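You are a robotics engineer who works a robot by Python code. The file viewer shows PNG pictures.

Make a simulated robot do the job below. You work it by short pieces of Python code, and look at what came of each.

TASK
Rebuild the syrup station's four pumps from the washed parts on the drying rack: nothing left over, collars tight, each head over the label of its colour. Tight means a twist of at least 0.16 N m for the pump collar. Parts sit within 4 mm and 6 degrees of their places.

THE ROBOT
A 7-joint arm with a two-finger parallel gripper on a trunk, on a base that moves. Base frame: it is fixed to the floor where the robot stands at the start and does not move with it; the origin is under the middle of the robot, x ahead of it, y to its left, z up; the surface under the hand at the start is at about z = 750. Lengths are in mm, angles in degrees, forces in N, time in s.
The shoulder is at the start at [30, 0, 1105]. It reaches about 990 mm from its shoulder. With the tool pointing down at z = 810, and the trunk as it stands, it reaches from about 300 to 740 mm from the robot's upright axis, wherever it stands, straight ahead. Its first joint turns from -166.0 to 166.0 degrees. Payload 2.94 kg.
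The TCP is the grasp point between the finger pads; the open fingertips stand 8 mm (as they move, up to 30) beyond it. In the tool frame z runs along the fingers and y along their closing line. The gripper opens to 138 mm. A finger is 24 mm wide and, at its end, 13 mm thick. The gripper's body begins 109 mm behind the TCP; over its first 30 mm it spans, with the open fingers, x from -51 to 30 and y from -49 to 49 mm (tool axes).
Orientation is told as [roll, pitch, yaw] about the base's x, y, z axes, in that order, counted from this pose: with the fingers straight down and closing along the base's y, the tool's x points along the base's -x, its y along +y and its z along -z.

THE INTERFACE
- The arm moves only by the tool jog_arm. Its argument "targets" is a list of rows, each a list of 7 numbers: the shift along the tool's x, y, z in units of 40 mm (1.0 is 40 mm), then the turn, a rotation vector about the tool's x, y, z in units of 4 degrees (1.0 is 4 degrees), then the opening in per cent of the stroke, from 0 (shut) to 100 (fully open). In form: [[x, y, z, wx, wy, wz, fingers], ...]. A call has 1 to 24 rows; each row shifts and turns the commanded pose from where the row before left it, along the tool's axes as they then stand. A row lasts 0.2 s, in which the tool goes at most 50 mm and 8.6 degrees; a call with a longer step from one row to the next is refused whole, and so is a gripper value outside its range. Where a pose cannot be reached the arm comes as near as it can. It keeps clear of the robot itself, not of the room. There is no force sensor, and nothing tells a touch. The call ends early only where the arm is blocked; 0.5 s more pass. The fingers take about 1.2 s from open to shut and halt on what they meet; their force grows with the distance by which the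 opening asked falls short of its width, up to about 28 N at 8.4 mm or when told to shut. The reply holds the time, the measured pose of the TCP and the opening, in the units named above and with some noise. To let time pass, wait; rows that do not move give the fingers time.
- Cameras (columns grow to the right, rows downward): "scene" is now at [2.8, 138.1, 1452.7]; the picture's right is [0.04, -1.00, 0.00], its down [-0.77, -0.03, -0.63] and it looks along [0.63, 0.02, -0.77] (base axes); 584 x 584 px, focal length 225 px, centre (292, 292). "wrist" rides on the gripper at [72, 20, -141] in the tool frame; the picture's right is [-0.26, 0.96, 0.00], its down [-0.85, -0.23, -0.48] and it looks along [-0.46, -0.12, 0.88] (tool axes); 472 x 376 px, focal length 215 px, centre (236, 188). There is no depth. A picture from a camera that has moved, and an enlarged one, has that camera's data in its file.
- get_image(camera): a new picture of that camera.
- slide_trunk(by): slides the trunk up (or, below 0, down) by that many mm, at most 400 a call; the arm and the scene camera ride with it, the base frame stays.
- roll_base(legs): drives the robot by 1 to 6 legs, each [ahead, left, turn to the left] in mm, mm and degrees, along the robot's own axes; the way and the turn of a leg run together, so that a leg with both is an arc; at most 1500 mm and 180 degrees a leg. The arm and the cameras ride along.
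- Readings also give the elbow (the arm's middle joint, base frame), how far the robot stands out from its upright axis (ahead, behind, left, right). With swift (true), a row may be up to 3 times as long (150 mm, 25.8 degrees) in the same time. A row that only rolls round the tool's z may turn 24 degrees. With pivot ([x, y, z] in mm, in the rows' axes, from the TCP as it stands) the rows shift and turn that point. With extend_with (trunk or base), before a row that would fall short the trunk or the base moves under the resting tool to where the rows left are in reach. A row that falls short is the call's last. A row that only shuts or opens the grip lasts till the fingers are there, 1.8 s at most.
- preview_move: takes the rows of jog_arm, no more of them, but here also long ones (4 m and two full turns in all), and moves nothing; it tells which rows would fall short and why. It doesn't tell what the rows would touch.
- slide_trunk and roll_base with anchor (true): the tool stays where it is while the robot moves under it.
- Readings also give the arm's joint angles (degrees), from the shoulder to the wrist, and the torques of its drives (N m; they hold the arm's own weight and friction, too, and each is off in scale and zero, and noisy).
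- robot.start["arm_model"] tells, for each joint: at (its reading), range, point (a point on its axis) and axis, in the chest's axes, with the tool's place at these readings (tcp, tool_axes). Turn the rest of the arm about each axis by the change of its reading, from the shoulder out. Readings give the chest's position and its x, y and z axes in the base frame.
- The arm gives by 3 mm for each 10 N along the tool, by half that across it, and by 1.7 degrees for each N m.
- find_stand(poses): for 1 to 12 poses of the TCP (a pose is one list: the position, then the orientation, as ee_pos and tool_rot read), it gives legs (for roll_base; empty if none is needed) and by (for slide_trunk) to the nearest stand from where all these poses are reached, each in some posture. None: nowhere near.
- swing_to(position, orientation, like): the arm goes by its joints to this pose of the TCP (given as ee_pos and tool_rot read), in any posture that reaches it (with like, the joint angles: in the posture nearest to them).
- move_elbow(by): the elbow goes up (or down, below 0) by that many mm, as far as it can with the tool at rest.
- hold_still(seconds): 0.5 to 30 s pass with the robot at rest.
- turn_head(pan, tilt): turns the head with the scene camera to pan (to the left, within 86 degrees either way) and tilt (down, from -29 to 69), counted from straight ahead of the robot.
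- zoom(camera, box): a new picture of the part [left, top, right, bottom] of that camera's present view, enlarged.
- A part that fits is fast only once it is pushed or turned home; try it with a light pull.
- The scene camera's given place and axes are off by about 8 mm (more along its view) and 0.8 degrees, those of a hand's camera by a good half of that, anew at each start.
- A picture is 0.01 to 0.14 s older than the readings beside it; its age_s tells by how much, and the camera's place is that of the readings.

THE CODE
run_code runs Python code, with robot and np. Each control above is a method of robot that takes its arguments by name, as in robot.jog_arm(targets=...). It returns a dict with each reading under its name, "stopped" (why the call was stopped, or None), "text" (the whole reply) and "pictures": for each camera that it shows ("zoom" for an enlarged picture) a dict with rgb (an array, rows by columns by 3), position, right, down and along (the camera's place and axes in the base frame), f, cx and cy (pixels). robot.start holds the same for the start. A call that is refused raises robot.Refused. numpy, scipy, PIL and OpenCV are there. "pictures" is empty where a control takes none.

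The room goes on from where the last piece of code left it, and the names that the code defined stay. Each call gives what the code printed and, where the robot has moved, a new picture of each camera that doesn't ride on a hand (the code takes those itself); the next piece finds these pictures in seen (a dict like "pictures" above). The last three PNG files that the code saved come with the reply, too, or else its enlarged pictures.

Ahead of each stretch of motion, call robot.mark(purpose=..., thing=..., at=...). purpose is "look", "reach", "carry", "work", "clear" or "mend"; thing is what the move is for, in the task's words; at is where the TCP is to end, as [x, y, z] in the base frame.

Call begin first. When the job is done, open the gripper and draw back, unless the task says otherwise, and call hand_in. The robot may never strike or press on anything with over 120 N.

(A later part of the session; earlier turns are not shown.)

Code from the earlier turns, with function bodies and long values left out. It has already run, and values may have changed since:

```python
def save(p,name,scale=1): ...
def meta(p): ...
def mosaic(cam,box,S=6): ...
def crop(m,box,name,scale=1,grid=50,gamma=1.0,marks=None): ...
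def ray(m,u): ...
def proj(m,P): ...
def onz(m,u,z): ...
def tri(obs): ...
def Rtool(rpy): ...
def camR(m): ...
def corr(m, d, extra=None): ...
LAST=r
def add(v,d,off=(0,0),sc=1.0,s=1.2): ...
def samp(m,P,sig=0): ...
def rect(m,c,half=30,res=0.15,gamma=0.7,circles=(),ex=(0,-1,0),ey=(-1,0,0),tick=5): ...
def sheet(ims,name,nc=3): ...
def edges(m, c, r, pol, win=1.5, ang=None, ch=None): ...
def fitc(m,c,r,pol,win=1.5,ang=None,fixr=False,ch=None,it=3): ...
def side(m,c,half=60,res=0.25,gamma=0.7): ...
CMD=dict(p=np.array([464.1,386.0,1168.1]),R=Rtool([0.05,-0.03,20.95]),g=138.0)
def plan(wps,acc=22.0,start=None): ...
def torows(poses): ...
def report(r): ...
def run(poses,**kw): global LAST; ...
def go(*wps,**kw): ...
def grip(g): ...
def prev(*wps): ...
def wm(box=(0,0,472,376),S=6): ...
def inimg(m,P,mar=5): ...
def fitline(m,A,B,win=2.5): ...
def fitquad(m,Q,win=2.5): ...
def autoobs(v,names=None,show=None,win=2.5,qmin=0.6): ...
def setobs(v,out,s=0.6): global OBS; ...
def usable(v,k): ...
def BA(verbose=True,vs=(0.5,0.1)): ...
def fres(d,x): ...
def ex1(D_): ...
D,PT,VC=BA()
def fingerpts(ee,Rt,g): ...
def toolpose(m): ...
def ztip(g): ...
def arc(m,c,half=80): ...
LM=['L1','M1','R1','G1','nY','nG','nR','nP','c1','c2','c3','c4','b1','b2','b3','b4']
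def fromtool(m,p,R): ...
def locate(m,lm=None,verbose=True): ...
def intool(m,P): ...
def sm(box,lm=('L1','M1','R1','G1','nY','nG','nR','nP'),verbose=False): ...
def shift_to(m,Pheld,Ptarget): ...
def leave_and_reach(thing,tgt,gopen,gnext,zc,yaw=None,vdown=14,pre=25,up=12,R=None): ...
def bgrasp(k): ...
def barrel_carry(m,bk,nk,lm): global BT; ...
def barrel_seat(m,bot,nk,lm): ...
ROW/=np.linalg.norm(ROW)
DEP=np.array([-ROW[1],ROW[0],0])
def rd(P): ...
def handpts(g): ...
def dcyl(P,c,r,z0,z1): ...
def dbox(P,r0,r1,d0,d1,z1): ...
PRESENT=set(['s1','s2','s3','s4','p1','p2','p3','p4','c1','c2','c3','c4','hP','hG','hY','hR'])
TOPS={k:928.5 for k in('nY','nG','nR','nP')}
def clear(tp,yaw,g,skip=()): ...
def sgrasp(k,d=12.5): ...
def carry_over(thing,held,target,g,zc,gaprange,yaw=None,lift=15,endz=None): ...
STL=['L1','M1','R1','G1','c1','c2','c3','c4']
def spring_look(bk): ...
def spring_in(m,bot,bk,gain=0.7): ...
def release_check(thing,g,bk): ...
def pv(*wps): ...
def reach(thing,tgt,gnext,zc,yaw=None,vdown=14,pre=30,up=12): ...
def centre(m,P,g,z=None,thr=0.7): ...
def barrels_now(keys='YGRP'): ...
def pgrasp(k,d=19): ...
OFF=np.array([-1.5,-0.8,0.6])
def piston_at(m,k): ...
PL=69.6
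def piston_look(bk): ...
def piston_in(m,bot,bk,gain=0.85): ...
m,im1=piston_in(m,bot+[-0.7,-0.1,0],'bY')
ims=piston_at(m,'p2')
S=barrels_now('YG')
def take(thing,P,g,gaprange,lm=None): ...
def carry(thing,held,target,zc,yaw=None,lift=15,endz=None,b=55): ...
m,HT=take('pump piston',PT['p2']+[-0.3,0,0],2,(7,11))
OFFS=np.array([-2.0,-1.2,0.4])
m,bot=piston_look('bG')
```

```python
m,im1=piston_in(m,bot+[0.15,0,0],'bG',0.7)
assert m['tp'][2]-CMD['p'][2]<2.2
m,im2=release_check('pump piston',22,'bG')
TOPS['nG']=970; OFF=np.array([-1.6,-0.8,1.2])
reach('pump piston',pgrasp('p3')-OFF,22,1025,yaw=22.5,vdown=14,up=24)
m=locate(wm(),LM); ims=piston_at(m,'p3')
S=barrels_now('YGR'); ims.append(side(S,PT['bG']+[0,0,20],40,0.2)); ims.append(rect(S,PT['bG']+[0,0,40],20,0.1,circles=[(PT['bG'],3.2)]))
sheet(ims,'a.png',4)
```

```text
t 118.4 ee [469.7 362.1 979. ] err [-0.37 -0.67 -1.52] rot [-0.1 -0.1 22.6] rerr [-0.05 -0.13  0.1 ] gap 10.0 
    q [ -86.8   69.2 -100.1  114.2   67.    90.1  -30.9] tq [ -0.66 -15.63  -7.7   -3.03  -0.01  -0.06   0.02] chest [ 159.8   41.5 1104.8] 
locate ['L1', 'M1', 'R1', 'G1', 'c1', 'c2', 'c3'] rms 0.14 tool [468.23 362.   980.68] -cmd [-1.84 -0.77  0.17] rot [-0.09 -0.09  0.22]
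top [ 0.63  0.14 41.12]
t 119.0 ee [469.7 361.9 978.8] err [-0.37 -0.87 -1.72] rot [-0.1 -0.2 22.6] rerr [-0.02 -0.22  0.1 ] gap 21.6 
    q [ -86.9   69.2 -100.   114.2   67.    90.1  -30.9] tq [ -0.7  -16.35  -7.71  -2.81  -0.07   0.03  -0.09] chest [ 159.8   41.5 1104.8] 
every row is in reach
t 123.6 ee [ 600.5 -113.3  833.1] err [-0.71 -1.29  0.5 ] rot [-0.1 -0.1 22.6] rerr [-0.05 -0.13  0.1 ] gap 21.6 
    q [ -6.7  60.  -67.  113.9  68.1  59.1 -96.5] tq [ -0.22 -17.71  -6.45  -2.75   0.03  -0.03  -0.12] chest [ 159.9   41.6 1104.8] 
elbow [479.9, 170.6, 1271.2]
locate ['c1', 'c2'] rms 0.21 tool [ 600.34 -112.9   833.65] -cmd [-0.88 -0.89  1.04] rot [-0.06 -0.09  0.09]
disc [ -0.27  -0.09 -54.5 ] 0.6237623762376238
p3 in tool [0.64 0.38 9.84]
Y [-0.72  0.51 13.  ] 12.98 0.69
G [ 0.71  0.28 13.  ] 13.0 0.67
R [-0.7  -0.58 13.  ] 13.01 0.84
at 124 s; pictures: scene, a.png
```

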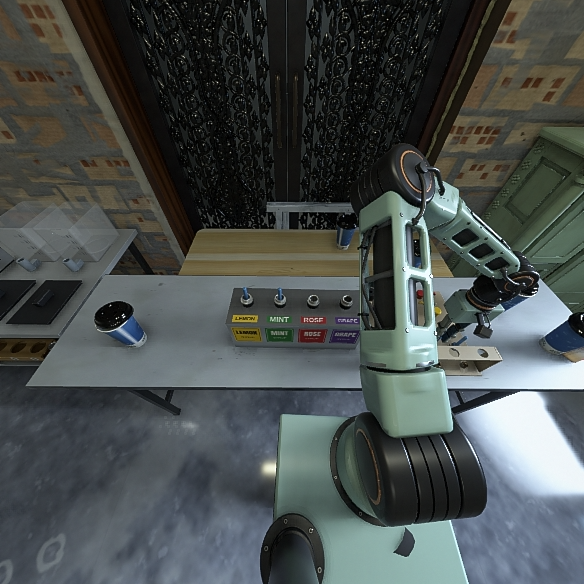

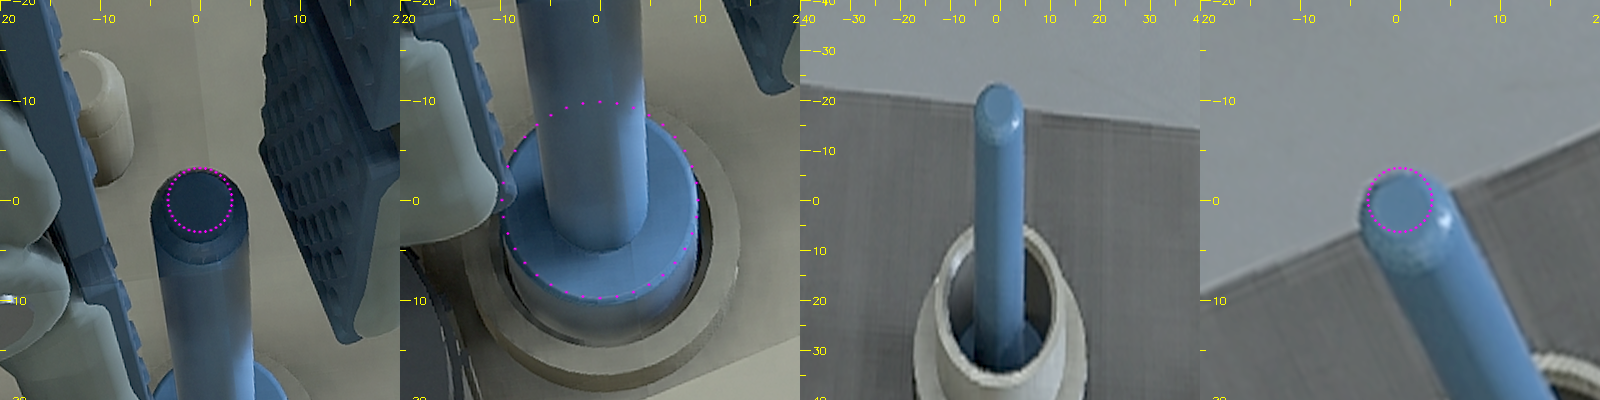

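```python
m,HT=take('pump piston',PT['p3']+[-0.3,0,0],2,(7,11))
PRESENT.discard('p3'); OFFS=np.array([-2.2,-1.0,0.5])
carry('pump piston',HT+[0,0,PL],PT['bR']+[0,0,6],1040,endz=980,lift=18)
m,bot=piston_look('bR')
```

```text
t 124.3 ee [ 600.4 -113.4  833. ] err [-0.81 -1.39  0.4 ] rot [-0.1 -0.1 22.6] rerr [-0.05 -0.13  0.1 ] gap 10.0 
    q [ -6.7  60.  -67.  113.9  68.1  59.1 -96.5] tq [ -0.46 -17.77  -6.49  -2.74  -0.06   0.04  -0.05] chest [ 159.8   41.5 1104.8] 
locate ['c1', 'c2'] rms 0.19 tool [ 600.22 -112.97  833.57] -cmd [-0.99 -0.97  0.97] rot [-0.06 -0.09  0.09]
held [0.78 0.52 9.77]
every row is in reach
t 128.1 ee [ 504.3  271.3 1013.8] err [-1.9  -1.66  0.88] rot [ 0.  -0.1 22.6] rerr [ 0.04 -0.09  0.1 ] gap 10.0 
    q [ -78.8   63.2 -104.1  117.8   59.9   88.9  -43.8] tq [ -0.66 -14.28  -7.35  -3.57  -0.07  -0.04  -0.09] chest [ 159.8   41.5 1105. ] 
elbow [169.4, 372.1, 1276.5]
locate ['L1', 'M1', 'R1', 'G1', 'c1', 'c2', 'c3'] rms 0.13 tool [ 503.92  272.17 1013.69] -cmd [-2.29 -0.79  0.77] rot [-0.02 -0.01  0.18]
barrel [-0.02 -0.03  0.  ] 0.75
disc [0.23 0.27 0.  ] 0.4144144144144144
bot-barrel [-0.07  0.18  6.27]
at 128 s; pictures: scene, a.png
```

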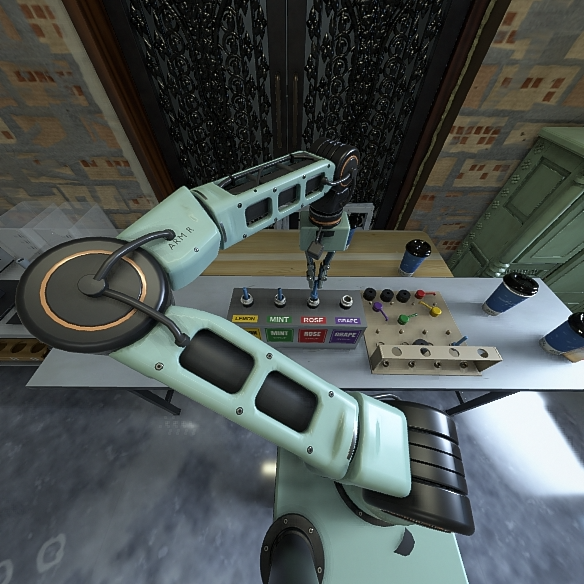

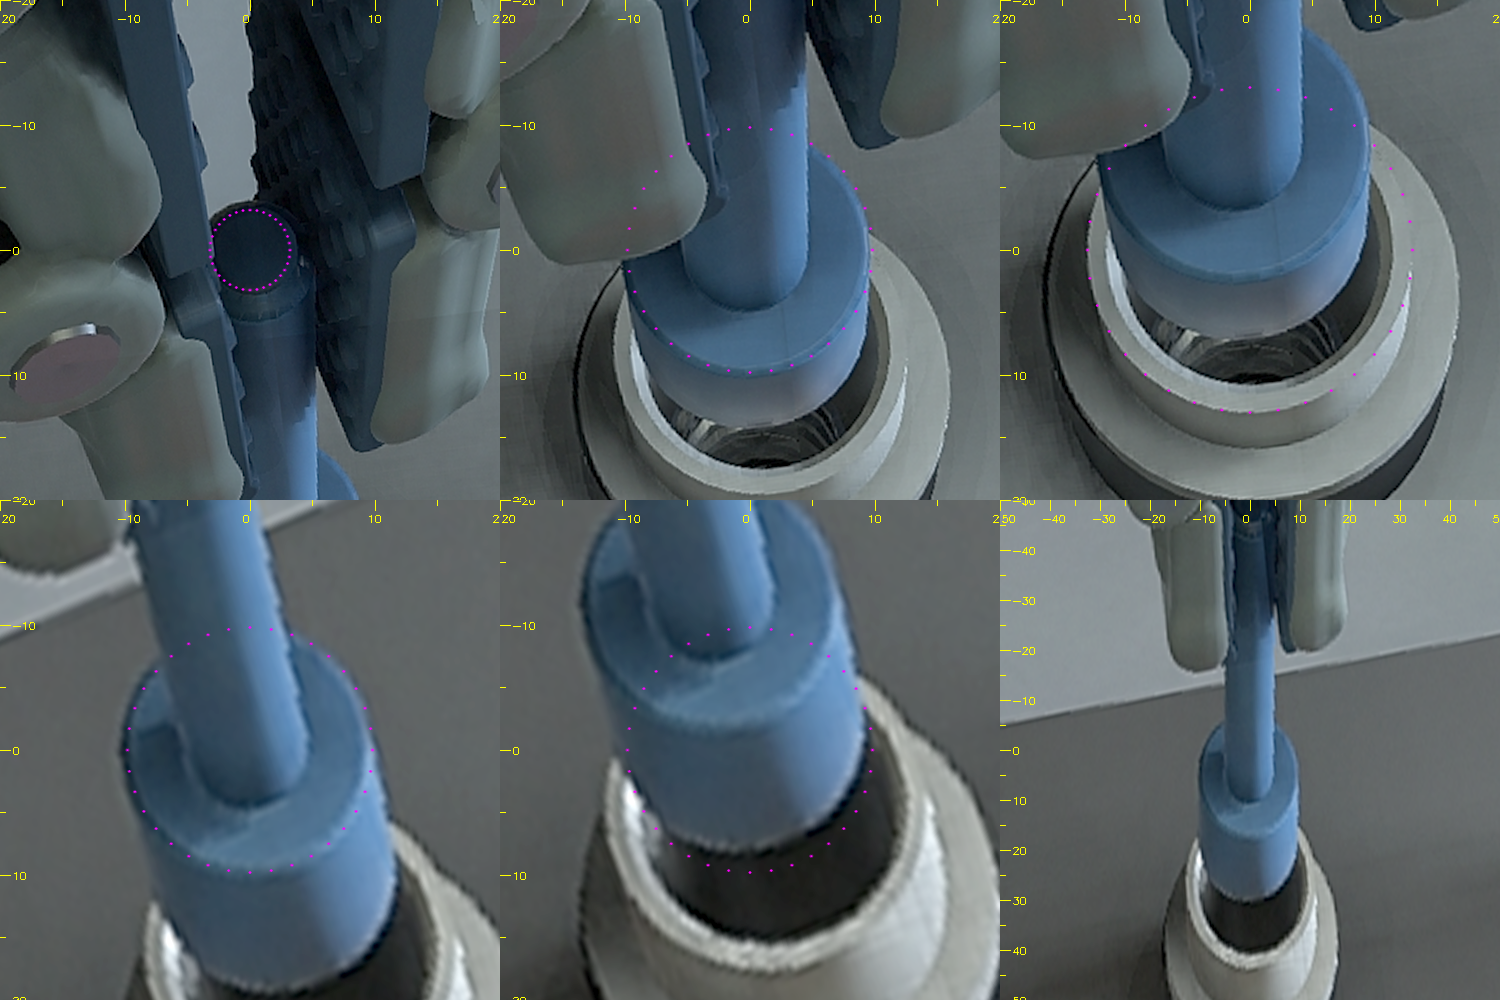

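```python
m,im1=piston_in(m,bot+[0.15,0.3,0],'bR',0.7)
assert m['tp'][2]-CMD['p'][2]<2.2
m,im2=release_check('pump piston',22,'bR')
TOPS['nR']=970; OFF=np.array([-1.3,-0.8,1.0])
PT['p4']=PT['p3']+80*ROW+[-0.3,0,0]
reach('pump piston',pgrasp('p4')-OFF,22,1025,yaw=22.5,vdown=14,up=24)
m=locate(wm(),LM); ims=piston_at(m,'p4')
S=barrels_now('YGRP'); ims.append(side(S,PT['bR']+[0,0,20],40,0.2)); ims.append(rect(S,PT['bR']+[0,0,40],20,0.1,circles=[(PT['bR'],3.2)]))
sheet(ims,'a.png',4)
```

```text
t 129.6 ee [505.6 272.2 978.5] err [-0.55 -0.42 -0.27] rot [-0.1 -0.1 22.6] rerr [-0.05 -0.13  0.1 ] gap 10.0 
    q [ -78.1   65.2 -100.   120.4   63.7   85.6  -45.2] tq [ -0.22 -14.89  -7.02  -3.29   0.07  -0.01  -0.1 ] chest [ 159.8   41.5 1104.8] 
locate ['M1', 'R1', 'G1', 'c1', 'c2', 'c3'] rms 0.15 tool [505.18 272.34 978.11] -cmd [-0.97 -0.29 -0.66] rot [-0.07 -0.06  0.23]
top [ 1.19  0.37 40.29]
t 130.1 ee [505.7 272.2 978.5] err [-0.45 -0.42 -0.27] rot [ 0.  -0.1 22.6] rerr [ 0.04 -0.09  0.1 ] gap 21.6 
    q [ -78.1   65.2 -100.   120.4   63.7   85.6  -45.1] tq [ -0.62 -14.94  -7.34  -3.62  -0.08   0.06  -0.03] chest [ 159.8   41.5 1104.8] 
every row is in reach
t 134.5 ee [ 630.2 -187.1  833.6] err [-1.   -1.17  0.8 ] rot [ 0.1  0.1 22.5] rerr [ 0.05  0.13 -0.  ] gap 21.6 
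    q [  5.4  64.  -65.6 101.2  66.4  63.3 -96.9] tq [ -0.73 -20.5   -6.93  -3.02   0.     0.01  -0.04] chest [ 160.1   42.1 1105.4] 
elbow [513.9, 109.3, 1247.5]
locate ['c1', 'c2', 'c3'] rms 0.21 tool [ 630.55 -186.71  834.2 ] -cmd [-0.65 -0.78  1.4 ] rot [-0.03 -0.01  0.07]
disc [  0.12   0.   -54.5 ] 0.6336633663366337
p4 in tool [ 0.6   0.24 10.4 ]
Y [-0.73  0.39 13.  ] 13.0 0.77
G [ 0.7   0.21 13.  ] 13.01 0.72
R [ 0.05 -0.24 13.  ] 13.0 0.75
P [ 0.2  -0.78 13.  ] 13.0 0.82
at 135 s; pictures: scene, a.png
```

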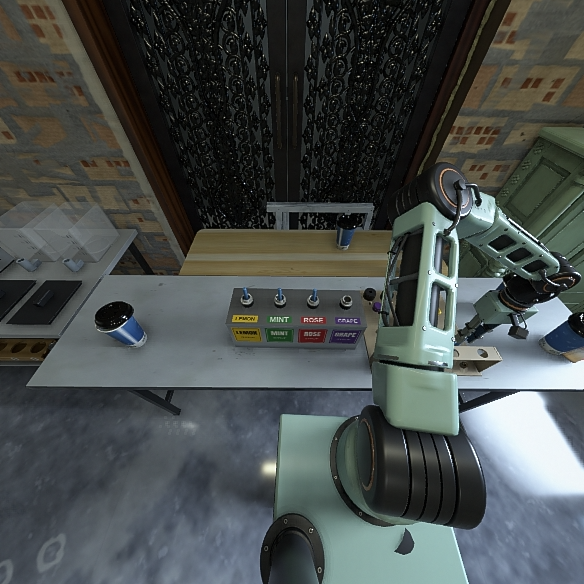

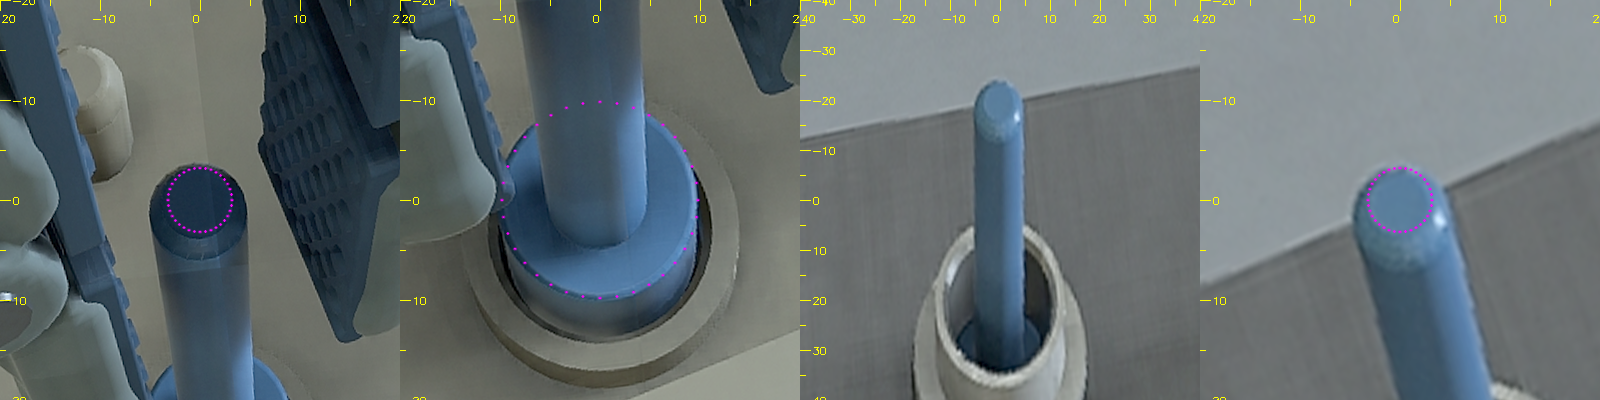

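```python
m,HT=take('pump piston',PT['p4'],2,(7,11))
PRESENT.discard('p4'); OFFS=np.array([-1.6,-0.8,0.5])
carry('pump piston',HT+[0,0,PL],PT['bP']+[0,0,6],1040,endz=980,lift=18)
m,bot=piston_look('bP'); W12=m
```

```text
t 135.3 ee [ 631.5 -188.3  832.8] err [ 0.3  -2.37 -0.  ] rot [-0.1  0.  22.6] rerr [-0.09 -0.04  0.1 ] gap 10.3 
    q [  5.4  64.1 -65.6 101.1  66.4  63.3 -96.7] tq [ -0.24 -20.2   -7.16  -3.24  -0.01   0.04  -0.07] chest [ 160.1   42.1 1105.4] 
locate [] rms -1.00 tool [ 630.2  -187.46  833.3 ] -cmd [-1.01 -1.54  0.5 ] rot [-0.08 -0.02  0.1 ]
held [-0.01  0.81  9.5 ]
every row is in reach
t 139.2 ee [ 540.   181.6 1014.3] err [-2.06 -1.9   1.65] rot [-0.1  0.  22.5] rerr [-0.09 -0.04 -0.  ] gap 10.3 
    q [ -66.6   58.  -102.4  119.6   56.4   84.1  -56.3] tq [  0.07 -13.05  -6.47  -4.35  -0.08  -0.04  -0.11] chest [ 160.    42.1 1104.9] 
elbow [236.9, 351.9, 1300.6]
locate ['M1', 'R1', 'G1', 'c1', 'c2', 'c3'] rms 0.14 tool [ 540.8   181.87 1013.2 ] -cmd [-1.27 -1.63  0.55] rot [-0.   -0.01  0.15]
barrel [ 0.02 -0.02  0.  ] 0.75
disc [-1.64 -0.26  0.  ] 0.45045045045045046
bot-barrel [ 0.35 -0.83  6.05]
at 139 s; pictures: scene, a.png
```

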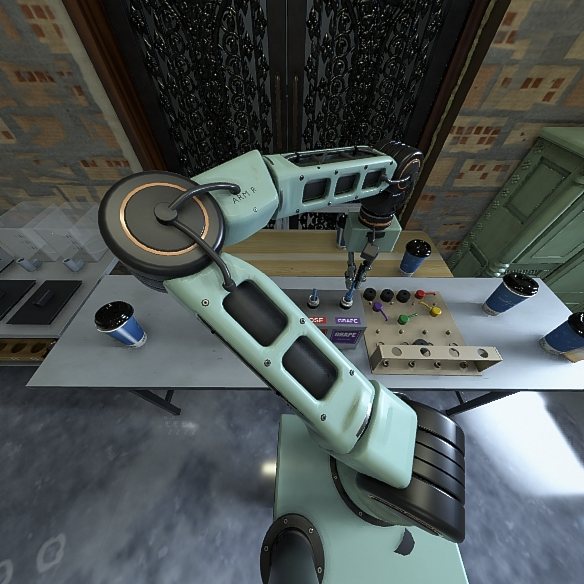

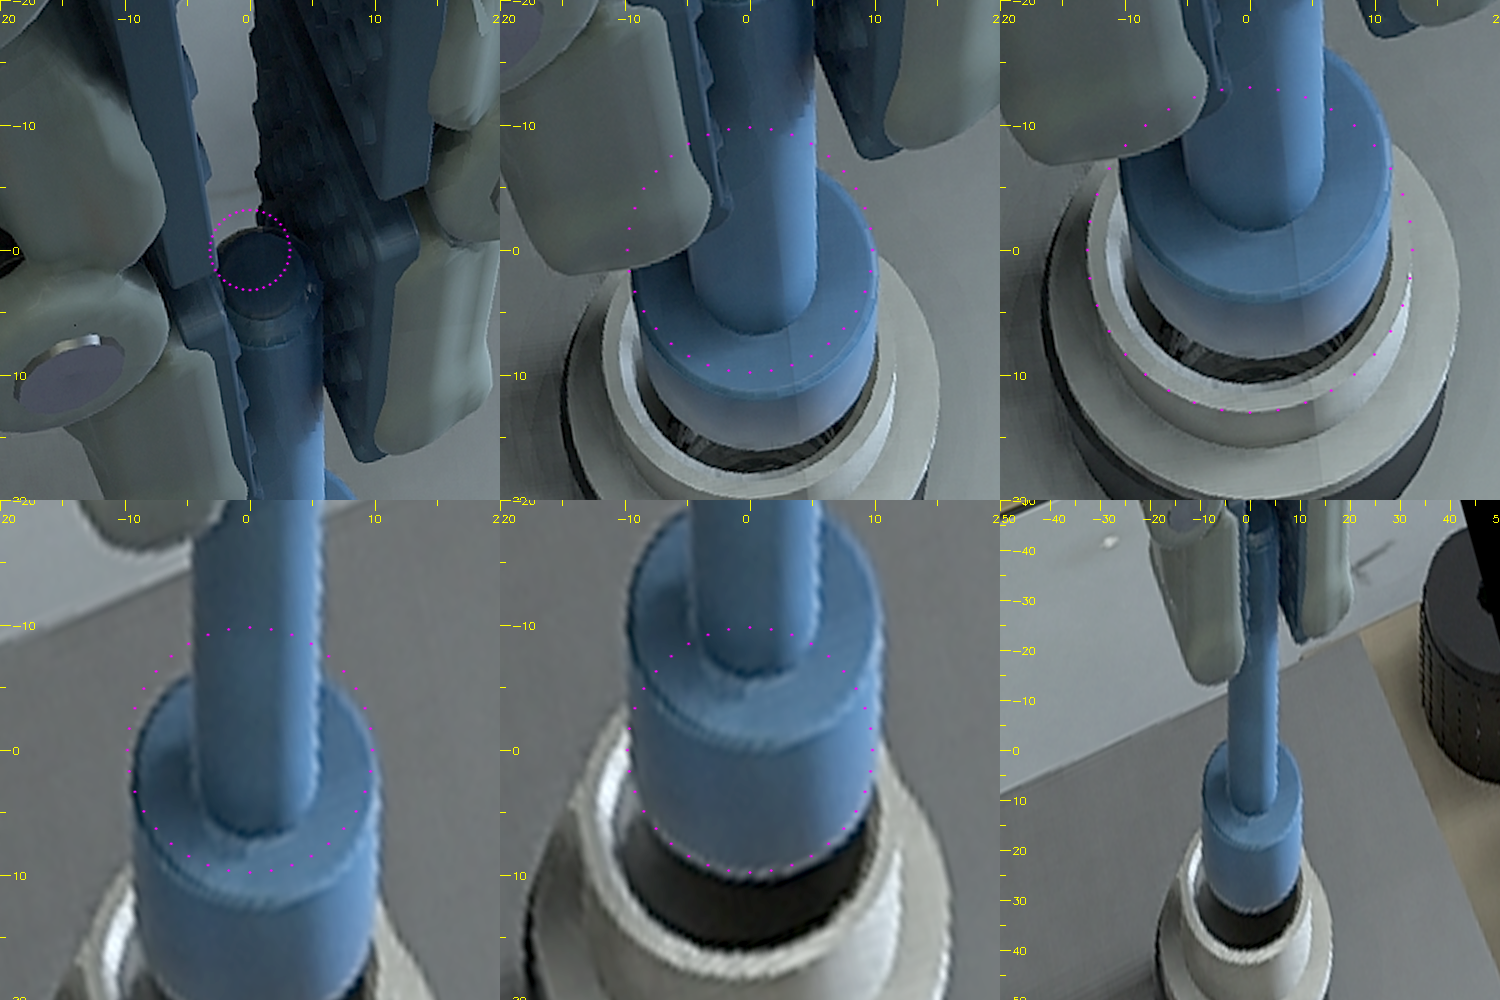

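```python
HT=HT+[1.35,0,0.9]
m,im1=piston_in(m,bot+[-1.35,-0.4,0],'bP',0.75)
assert m['tp'][2]-CMD['p'][2]<2.5
m,im2=release_check('pump piston',30,'bP'); TOPS['nP']=970
ims=[im1,im2]
ims.append(side(VC['S0'],PT['c2']-[0,0,15],40,0.16))
for k in['c1','c2','c3','c4']:
    c,rr,q=fitc(W12,PT[k],20.6,0,win=1.5); print(k,c-PT[k],rr,q)
ims.append(rect(W12,PT['c4'],30,0.12,circles=[(PT['c4'],22.3)]))
ims.append(side(W12,PT['c3']-[0,0,15],40,0.16))
sheet(ims,'a.png')
pres=set(PRESENT)
for order in(['c4','c3','c2','c1'],):
    for k in order:
        print(k,[(y,)+clear(PT[k]+[0,0,-17+29.3],22.5+y,54,[k]) for y in(-90,-75,-60,-45,-30,0,30,45,60,75,90)])
        PRESENT.discard(k)
PRESENT.update(pres)
```

```text
t 140.7 ee [541.8 182.4 980.2] err [-1.02 -2.02  0.8 ] rot [-0.1  0.  22.5] rerr [-0.09 -0.04 -0.  ] gap 10.3 
    q [-65.6  59.9 -98.4 122.   60.1  80.9 -57.8] tq [ -0.56 -13.46  -6.7   -4.37  -0.08   0.05   0.  ] chest [ 160.1   42.1 1105.3] 
locate ['R1', 'G1', 'c1', 'c2', 'c3'] rms 0.11 tool [541.79 182.5  980.13] -cmd [-1.03 -1.92  0.73] rot [-0.06 -0.01  0.17]
top [ 0.08 -0.73 41.68]
t 141.2 ee [541.8 182.4 980.2] err [-1.02 -2.02  0.8 ] rot [-0.1 -0.1 22.6] rerr [-0.05 -0.13  0.1 ] gap 29.6 
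    q [-65.6  59.9 -98.4 122.   60.1  80.9 -57.8] tq [ -0.52 -14.17  -6.76  -4.37  -0.11   0.04  -0.02] chest [ 160.1   42.1 1105.3] 
c1 [-0.03 -0.1   0.  ] 20.374152488611664 0.6083333333333333
c2 [-0.06  0.01  0.  ] 20.454721906475257 0.8416666666666667
c3 [-0.05  0.04  0.  ] 20.446923835814626 0.85
c4 [-1.47  0.04  0.  ] 20.305634276742296 0.35
c4 [(-90, 4.9, 'hG'), (-75, 5.7, 'hG'), (-60, 5.5, 'hG'), (-45, 5.2, 'hG'), (-30, 12.3, 'hG'), (0, 30.6, 'hG'), (30, 37.5, 'hG'), (45, 29.9, 'hG'), (60, 21.6, 'hG'), (75, 11.5, 'hG'), (90, 4.9, 'hG')]
c3 [(-90, 14.3, 'peg2'), (-75, 5.8, 'peg2'), (-60, 1.5, 'peg2'), (-45, 1.5, 'peg2'), (-30, -0.5, 'c2'), (0, -1.5, 'c2'), (30, 0.6, 'c2'), (45, 9.7, 'peg1'), (60, 12.6, 'peg1'), (75, 21.6, 'peg2'), (90, 14.3, 'peg2')]
c2 [(-90, 1.5, 'peg1'), (-75, 1.5, 'peg1'), (-60, 1.5, 'peg1'), (-45, 1.5, 'peg1'), (-30, 0.6, 'c1'), (0, 0.6, 'c1'), (30, 3.3, 'c1'), (45, 11.2, 'hP'), (60, 10.1, 'hP'), (75, 4.8, 'peg1'), (90, 1.5, 'peg1')]
c1 [(-90, 1.3, 'hP'), (-75, 1.5, 'peg0'), (-60, 1.5, 'hP'), (-45, 4.1, 'hP'), (-30, 13.1, 'hP'), (0, 30.1, 'peg0'), (30, 15.0, 'peg0'), (45, 7.6, 'peg0'), (60, 1.5, 'peg0'), (75, 1.5, 'peg0'), (90, 1.3, 'hP')]
at 141 s; pictures: scene, a.png
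```

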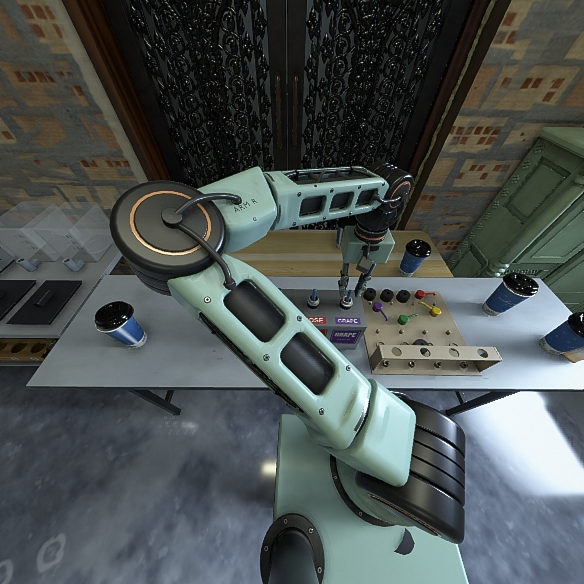

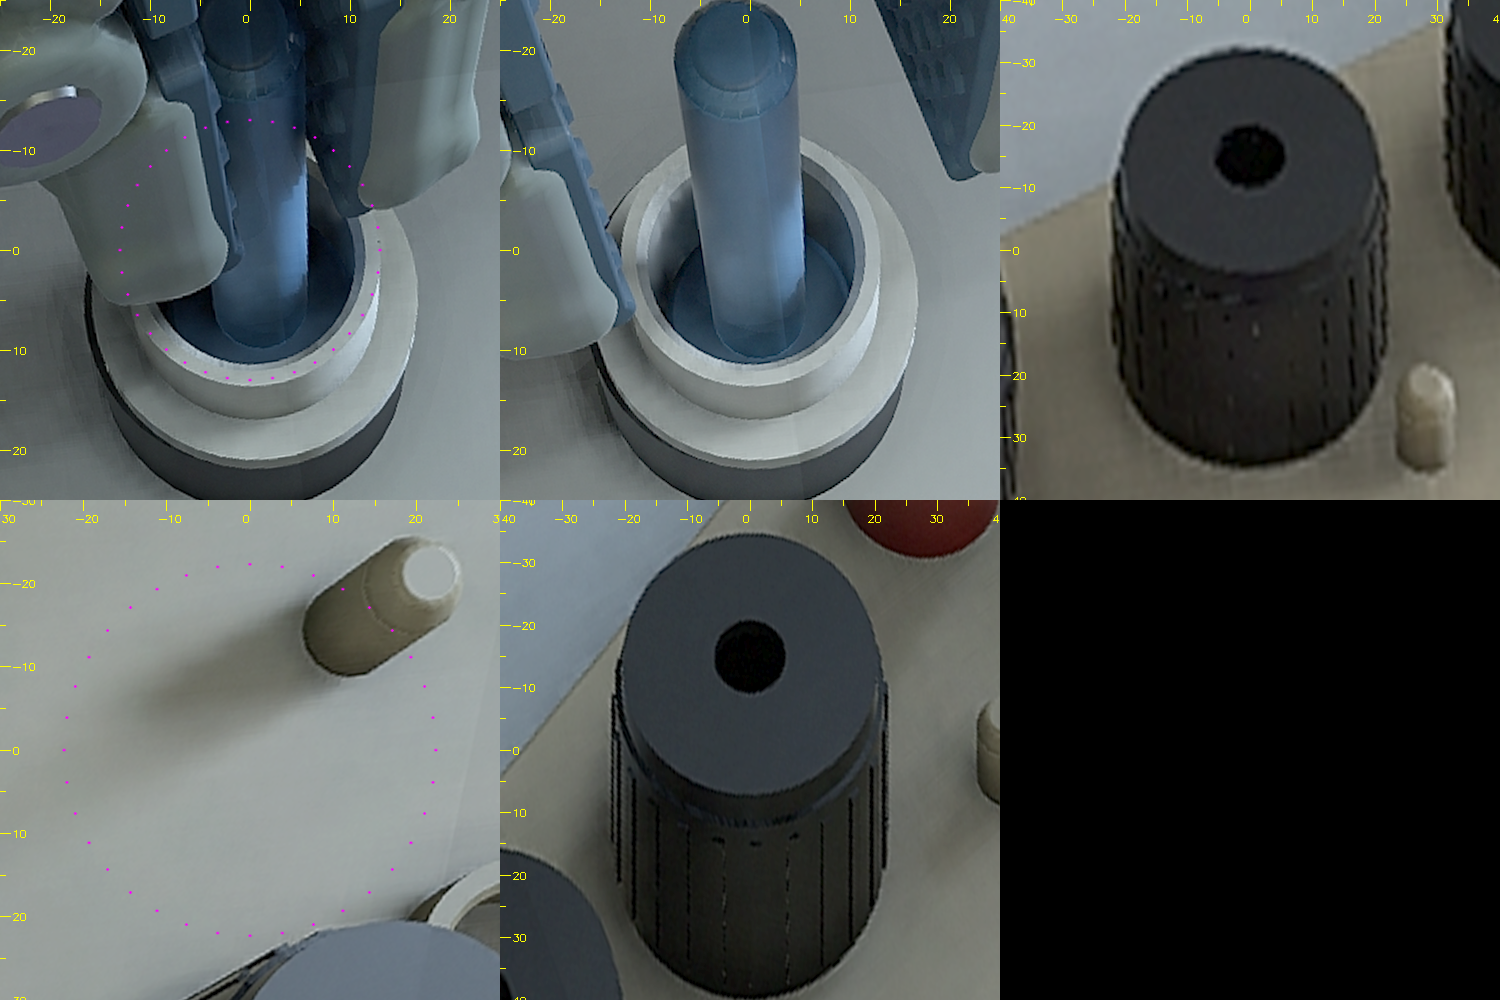

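```python
crop(m,[0,500,1400,1700],'a.png',1.0,gamma=0.8)
S=sm([340,270,520,390])
crop(S,[0,0,1080,720],'b.png',1.4,gamma=0.8,marks=[proj(S,np.array([PT[k] for k in ['c1','c2','c3','c4','hP','hG','hY','hR','rackFR','shNL','shFL']]))])
W13=m
```

```text
at 141 s; pictures: a.png, b.png
```

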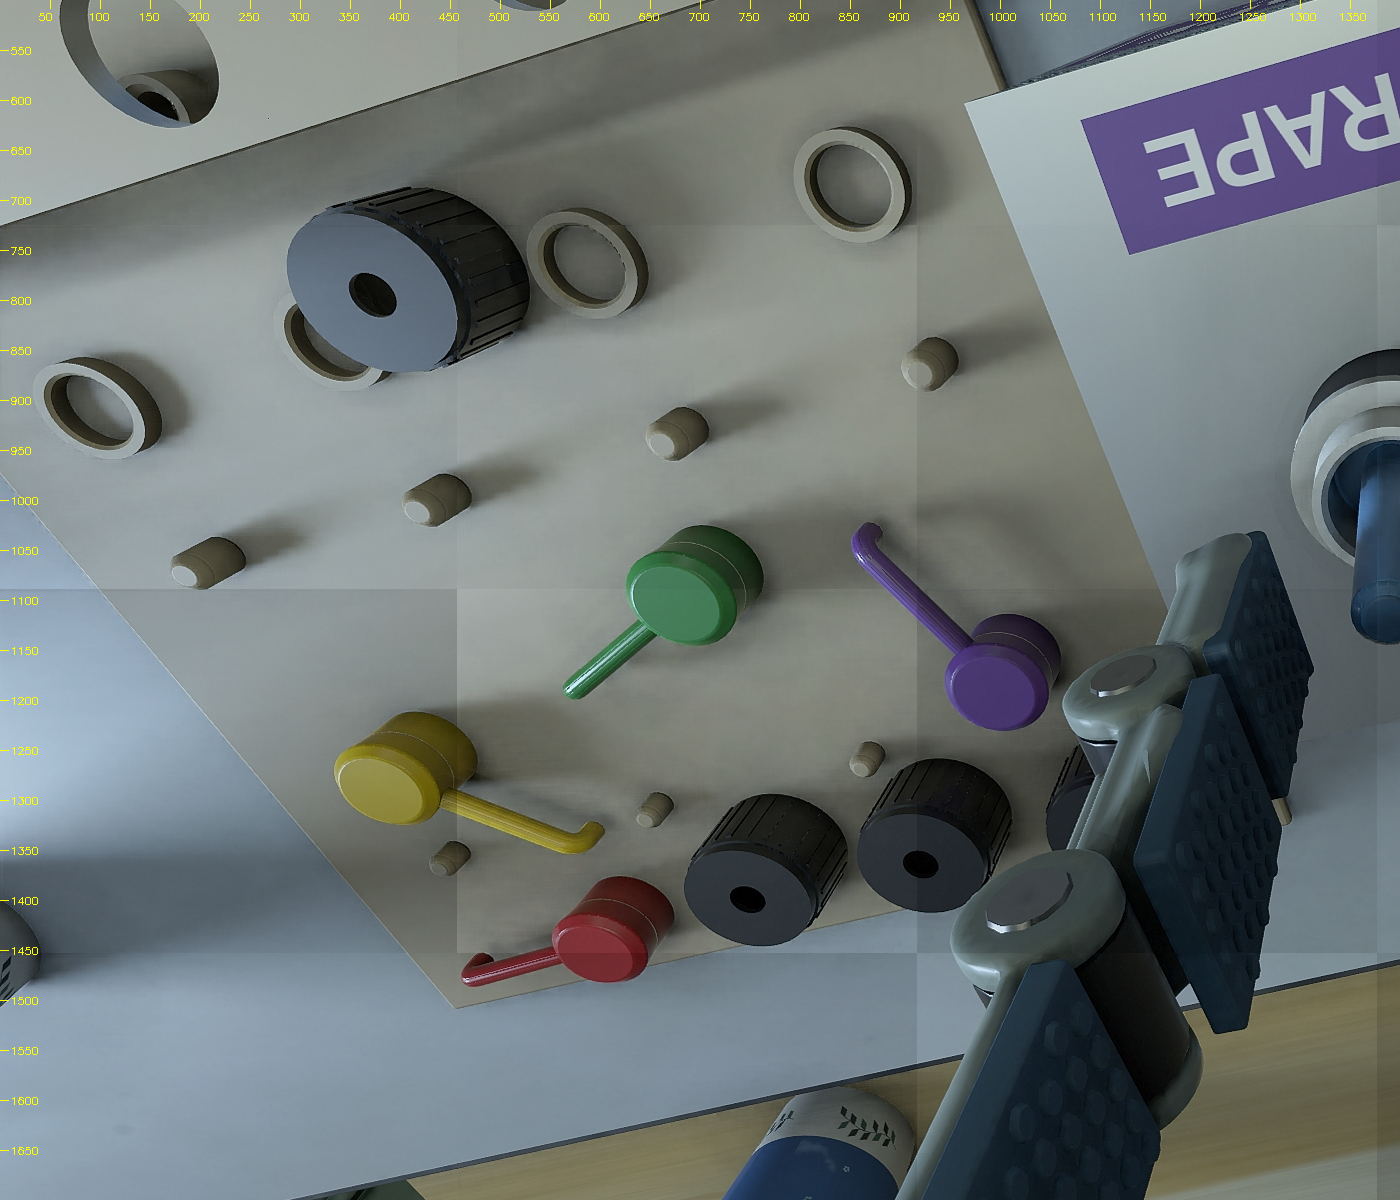

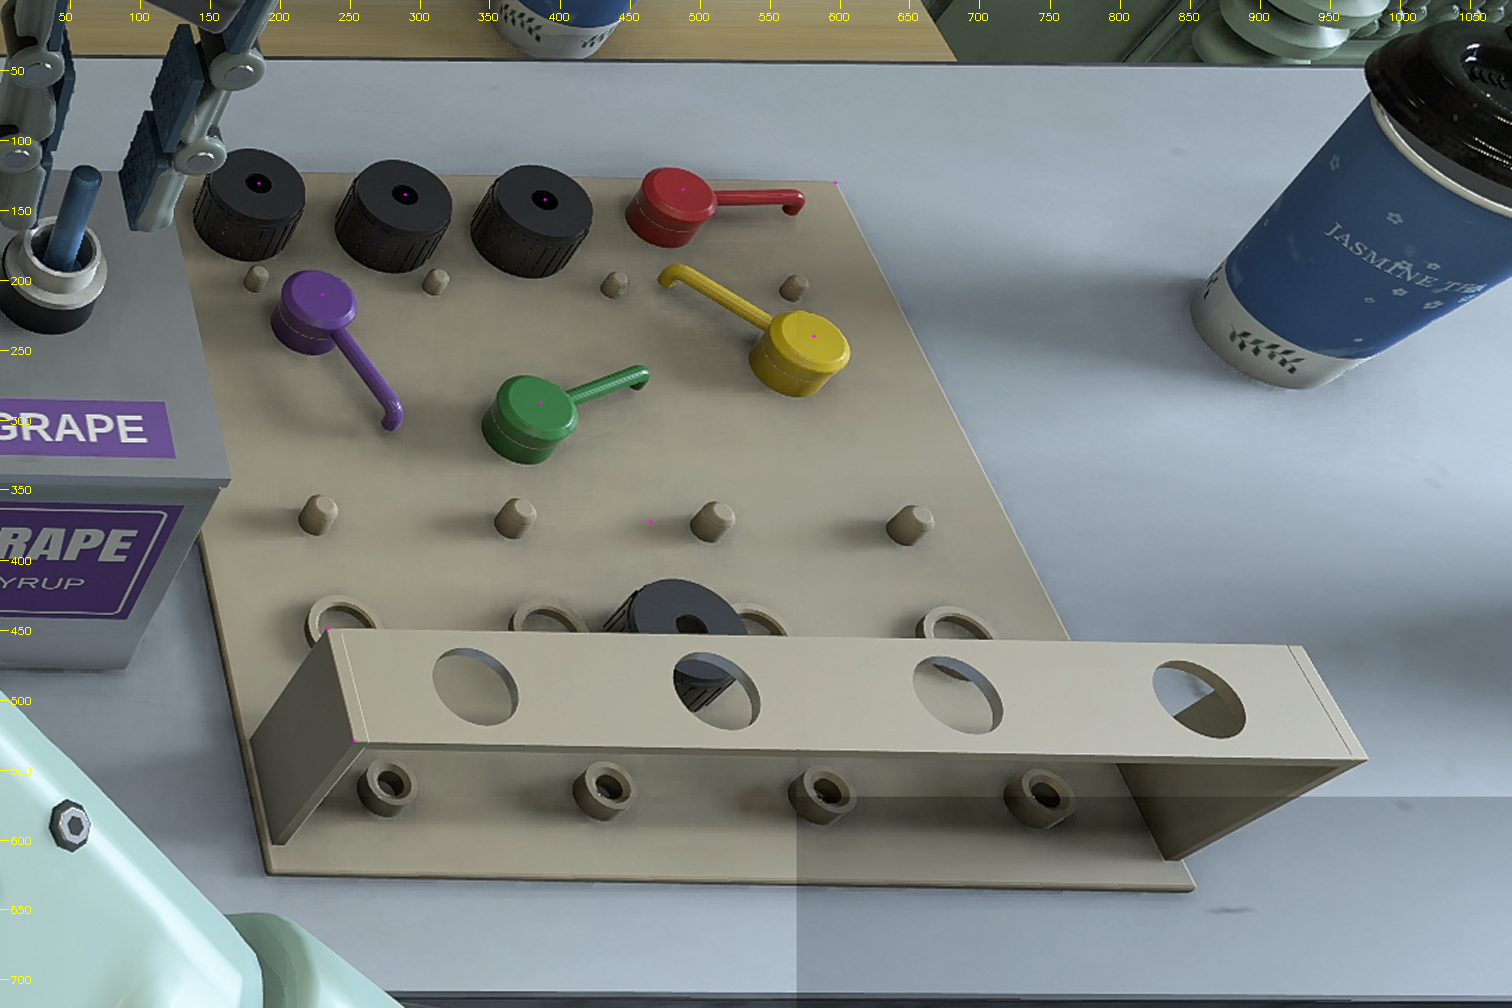

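```python
c0=onz(W13,(372,795),785.35)
ims=[]
for v in (W12,W13):
    c,rr,q=fitc(v,c0,5.72,1); c2,r2,q2=fitc(v,c,20.45,0,win=1.0); print(c,rr,q,c2,r2,q2); ims.append(rect(v,c,30,0.12,circles=[(c,20.45),(c,5.72)]))
c2,r2,q2=fitc(S,c,20.45,0,win=1.5,ang=np.arange(-50,60,2.)+22,fixr=True); print(c2,q2); ims.append(rect(S,c,30,0.12,circles=[(c,20.45),(c,5.72)]))
PT['c4']=c; print(rd(c))
print([(y,)+clear(PT['c4']+[0,0,-17+29.3],22.5+y,54,['c4']) for y in(-45,-30,0,30,45,60)])
# stem tops
Sx=sm([222,270,370,330])
for k in 'YGRP':
    P=PT['n'+k]+[0,0,53]
    for v in (W12,W13,Sx):
        if inimg(v,P,30): ims.append(rect(v,P,10,0.04,circles=[(P,3.2)]))
sheet(ims,'a.png',4)
```

```text
[576.48 -79.17 785.35] 5.73127609335419 1.0 [576.47 -79.14 785.35] 20.469821201532447 0.925
[576.5  -79.17 785.35] 5.737163251839744 1.0 [576.5  -79.15 785.35] 20.467352380815225 0.9166666666666666
[576.06 -78.84 785.35] 0.8
[119.96  54.33 785.35]
[(-45, -13.0, 'shelf'), (-30, -4.3, 'shelf'), (0, 20.3, 'shelf'), (30, -4.3, 'shelf'), (45, -13.1, 'shelf'), (60, -16.8, 'shelf')]
at 141 s; pictures: a.png
```

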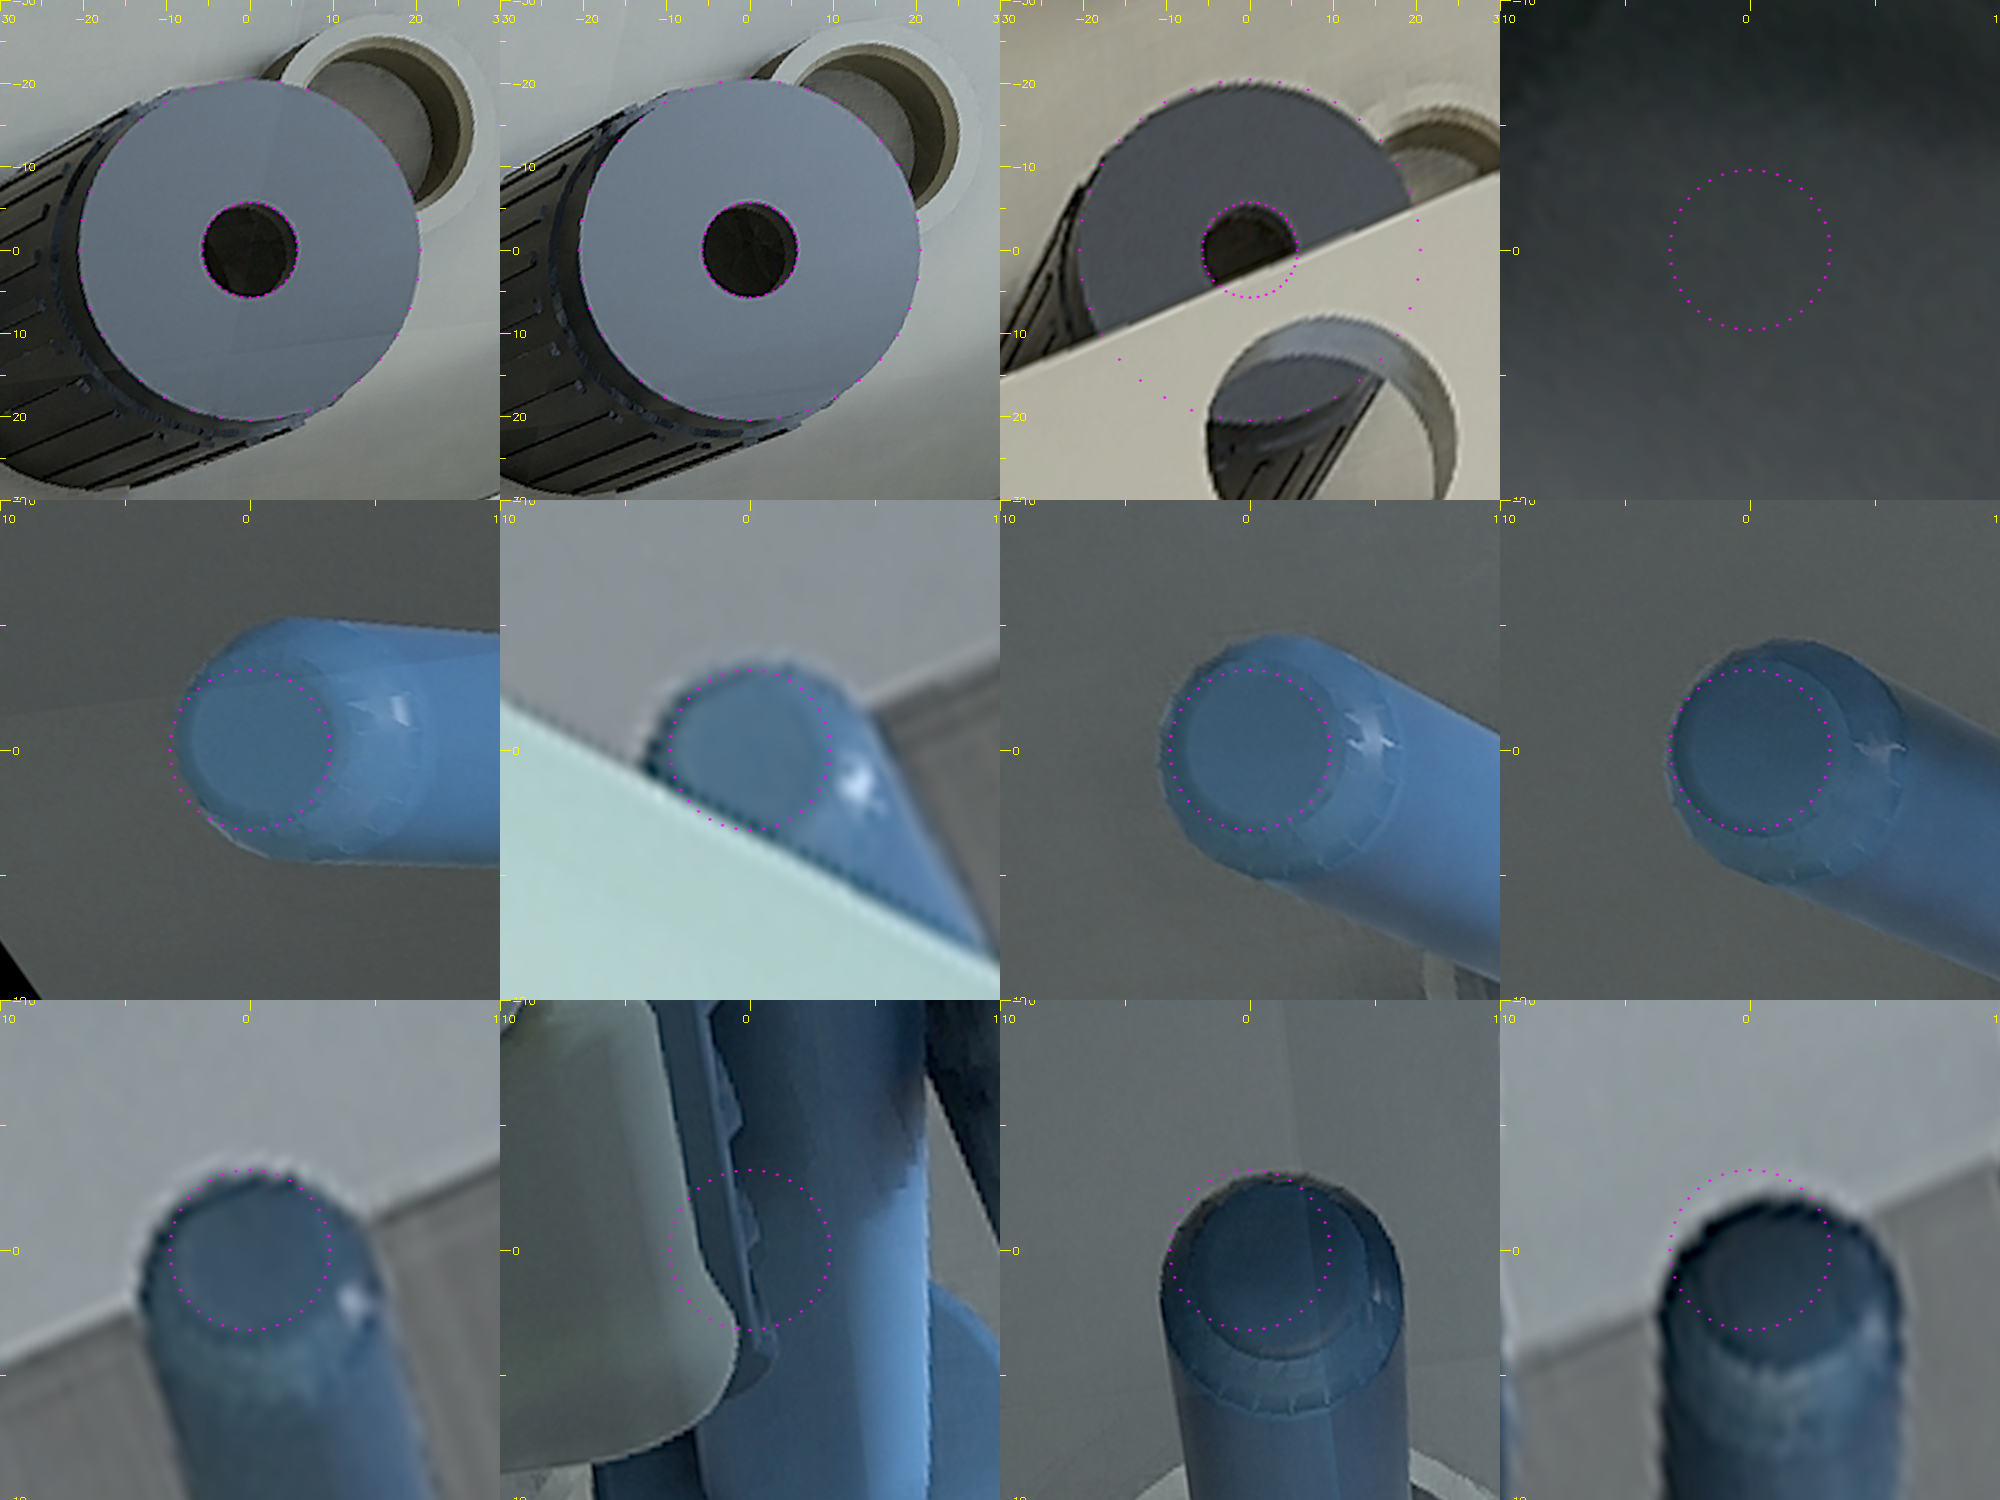

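```python
# more fixed landmarks on the rack: the piston rings
for i in range(4):
    P=PT['b1']+ROW*80*i+DEP*62.7; P[2]=760
    obs=[]
    for v in (W12,W13):
        if inimg(v,P,70):
            c,rr,q=fitc(v,P,11.2,0,win=1.5); print(i,c-P,rr,q)
def cgrasp(k,d=17): return PT[k]+[0,0,-d+29.3]
OFF=np.array([-1.2,-0.9,1.0])
reach('pump collar',cgrasp('c4')-OFF,57,1025,yaw=22.5,vdown=14,up=24,pre=45)
m=locate(wm(),LM); print('c4 in tool',intool(m,PT['c4']))
c,rr,q=fitc(m,PT['c4'],20.45,0,win=1.5); print(c-PT['c4'],rr,q)
crop(m,[900,700,2100,1600],'a.png',1.0,gamma=0.6)
```

```text
0 [ 0.72 -0.74  0.  ] 11.321252068956984 0.7083333333333334
0 [ 0.81 -0.75  0.  ] 11.369830052920415 0.7166666666666667
1 [0.29 0.16 0.  ] 10.777690016127803 0.8666666666666667
1 [0.34 0.12 0.  ] 10.770589608479172 0.8583333333333333
2 [ 0.84 -0.8   0.  ] 11.619253168280945 0.5916666666666667
2 [ 0.9  -0.88  0.  ] 11.65301024949734 0.5833333333333334
3 [ 0.94 -1.02  0.  ] 11.612772135502185 0.8416666666666667
3 [ 0.53 -0.06  0.  ] 10.66365488497986 0.9916666666666667
every row is in reach
t 145.1 ee [576.6 -79.4 797.1] err [-1.1  -1.13  0.45] rot [ 0.2  0.  22.5] rerr [ 0.18  0.08 -0.  ] gap 56.6 
    q [-10.5  61.5 -63.8 120.4  74.8  54.9 -99.9] tq [ -0.21 -17.1   -6.19  -2.02   0.04  -0.1   -0.1 ] chest [ 159.7   40.2 1102.9] 
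elbow [479.8, 196.2, 1264.2]
locate ['c1'] rms 0.05 tool [576.77 -79.6  797.36] -cmd [-0.94 -1.33  0.71] rot [ 0.1  -0.    0.03]
c4 in tool [ 0.09  0.48 12.01]
[-0.39  0.56  0.  ] 20.447125477846384 0.625
at 145 s; pictures: scene, a.png
```

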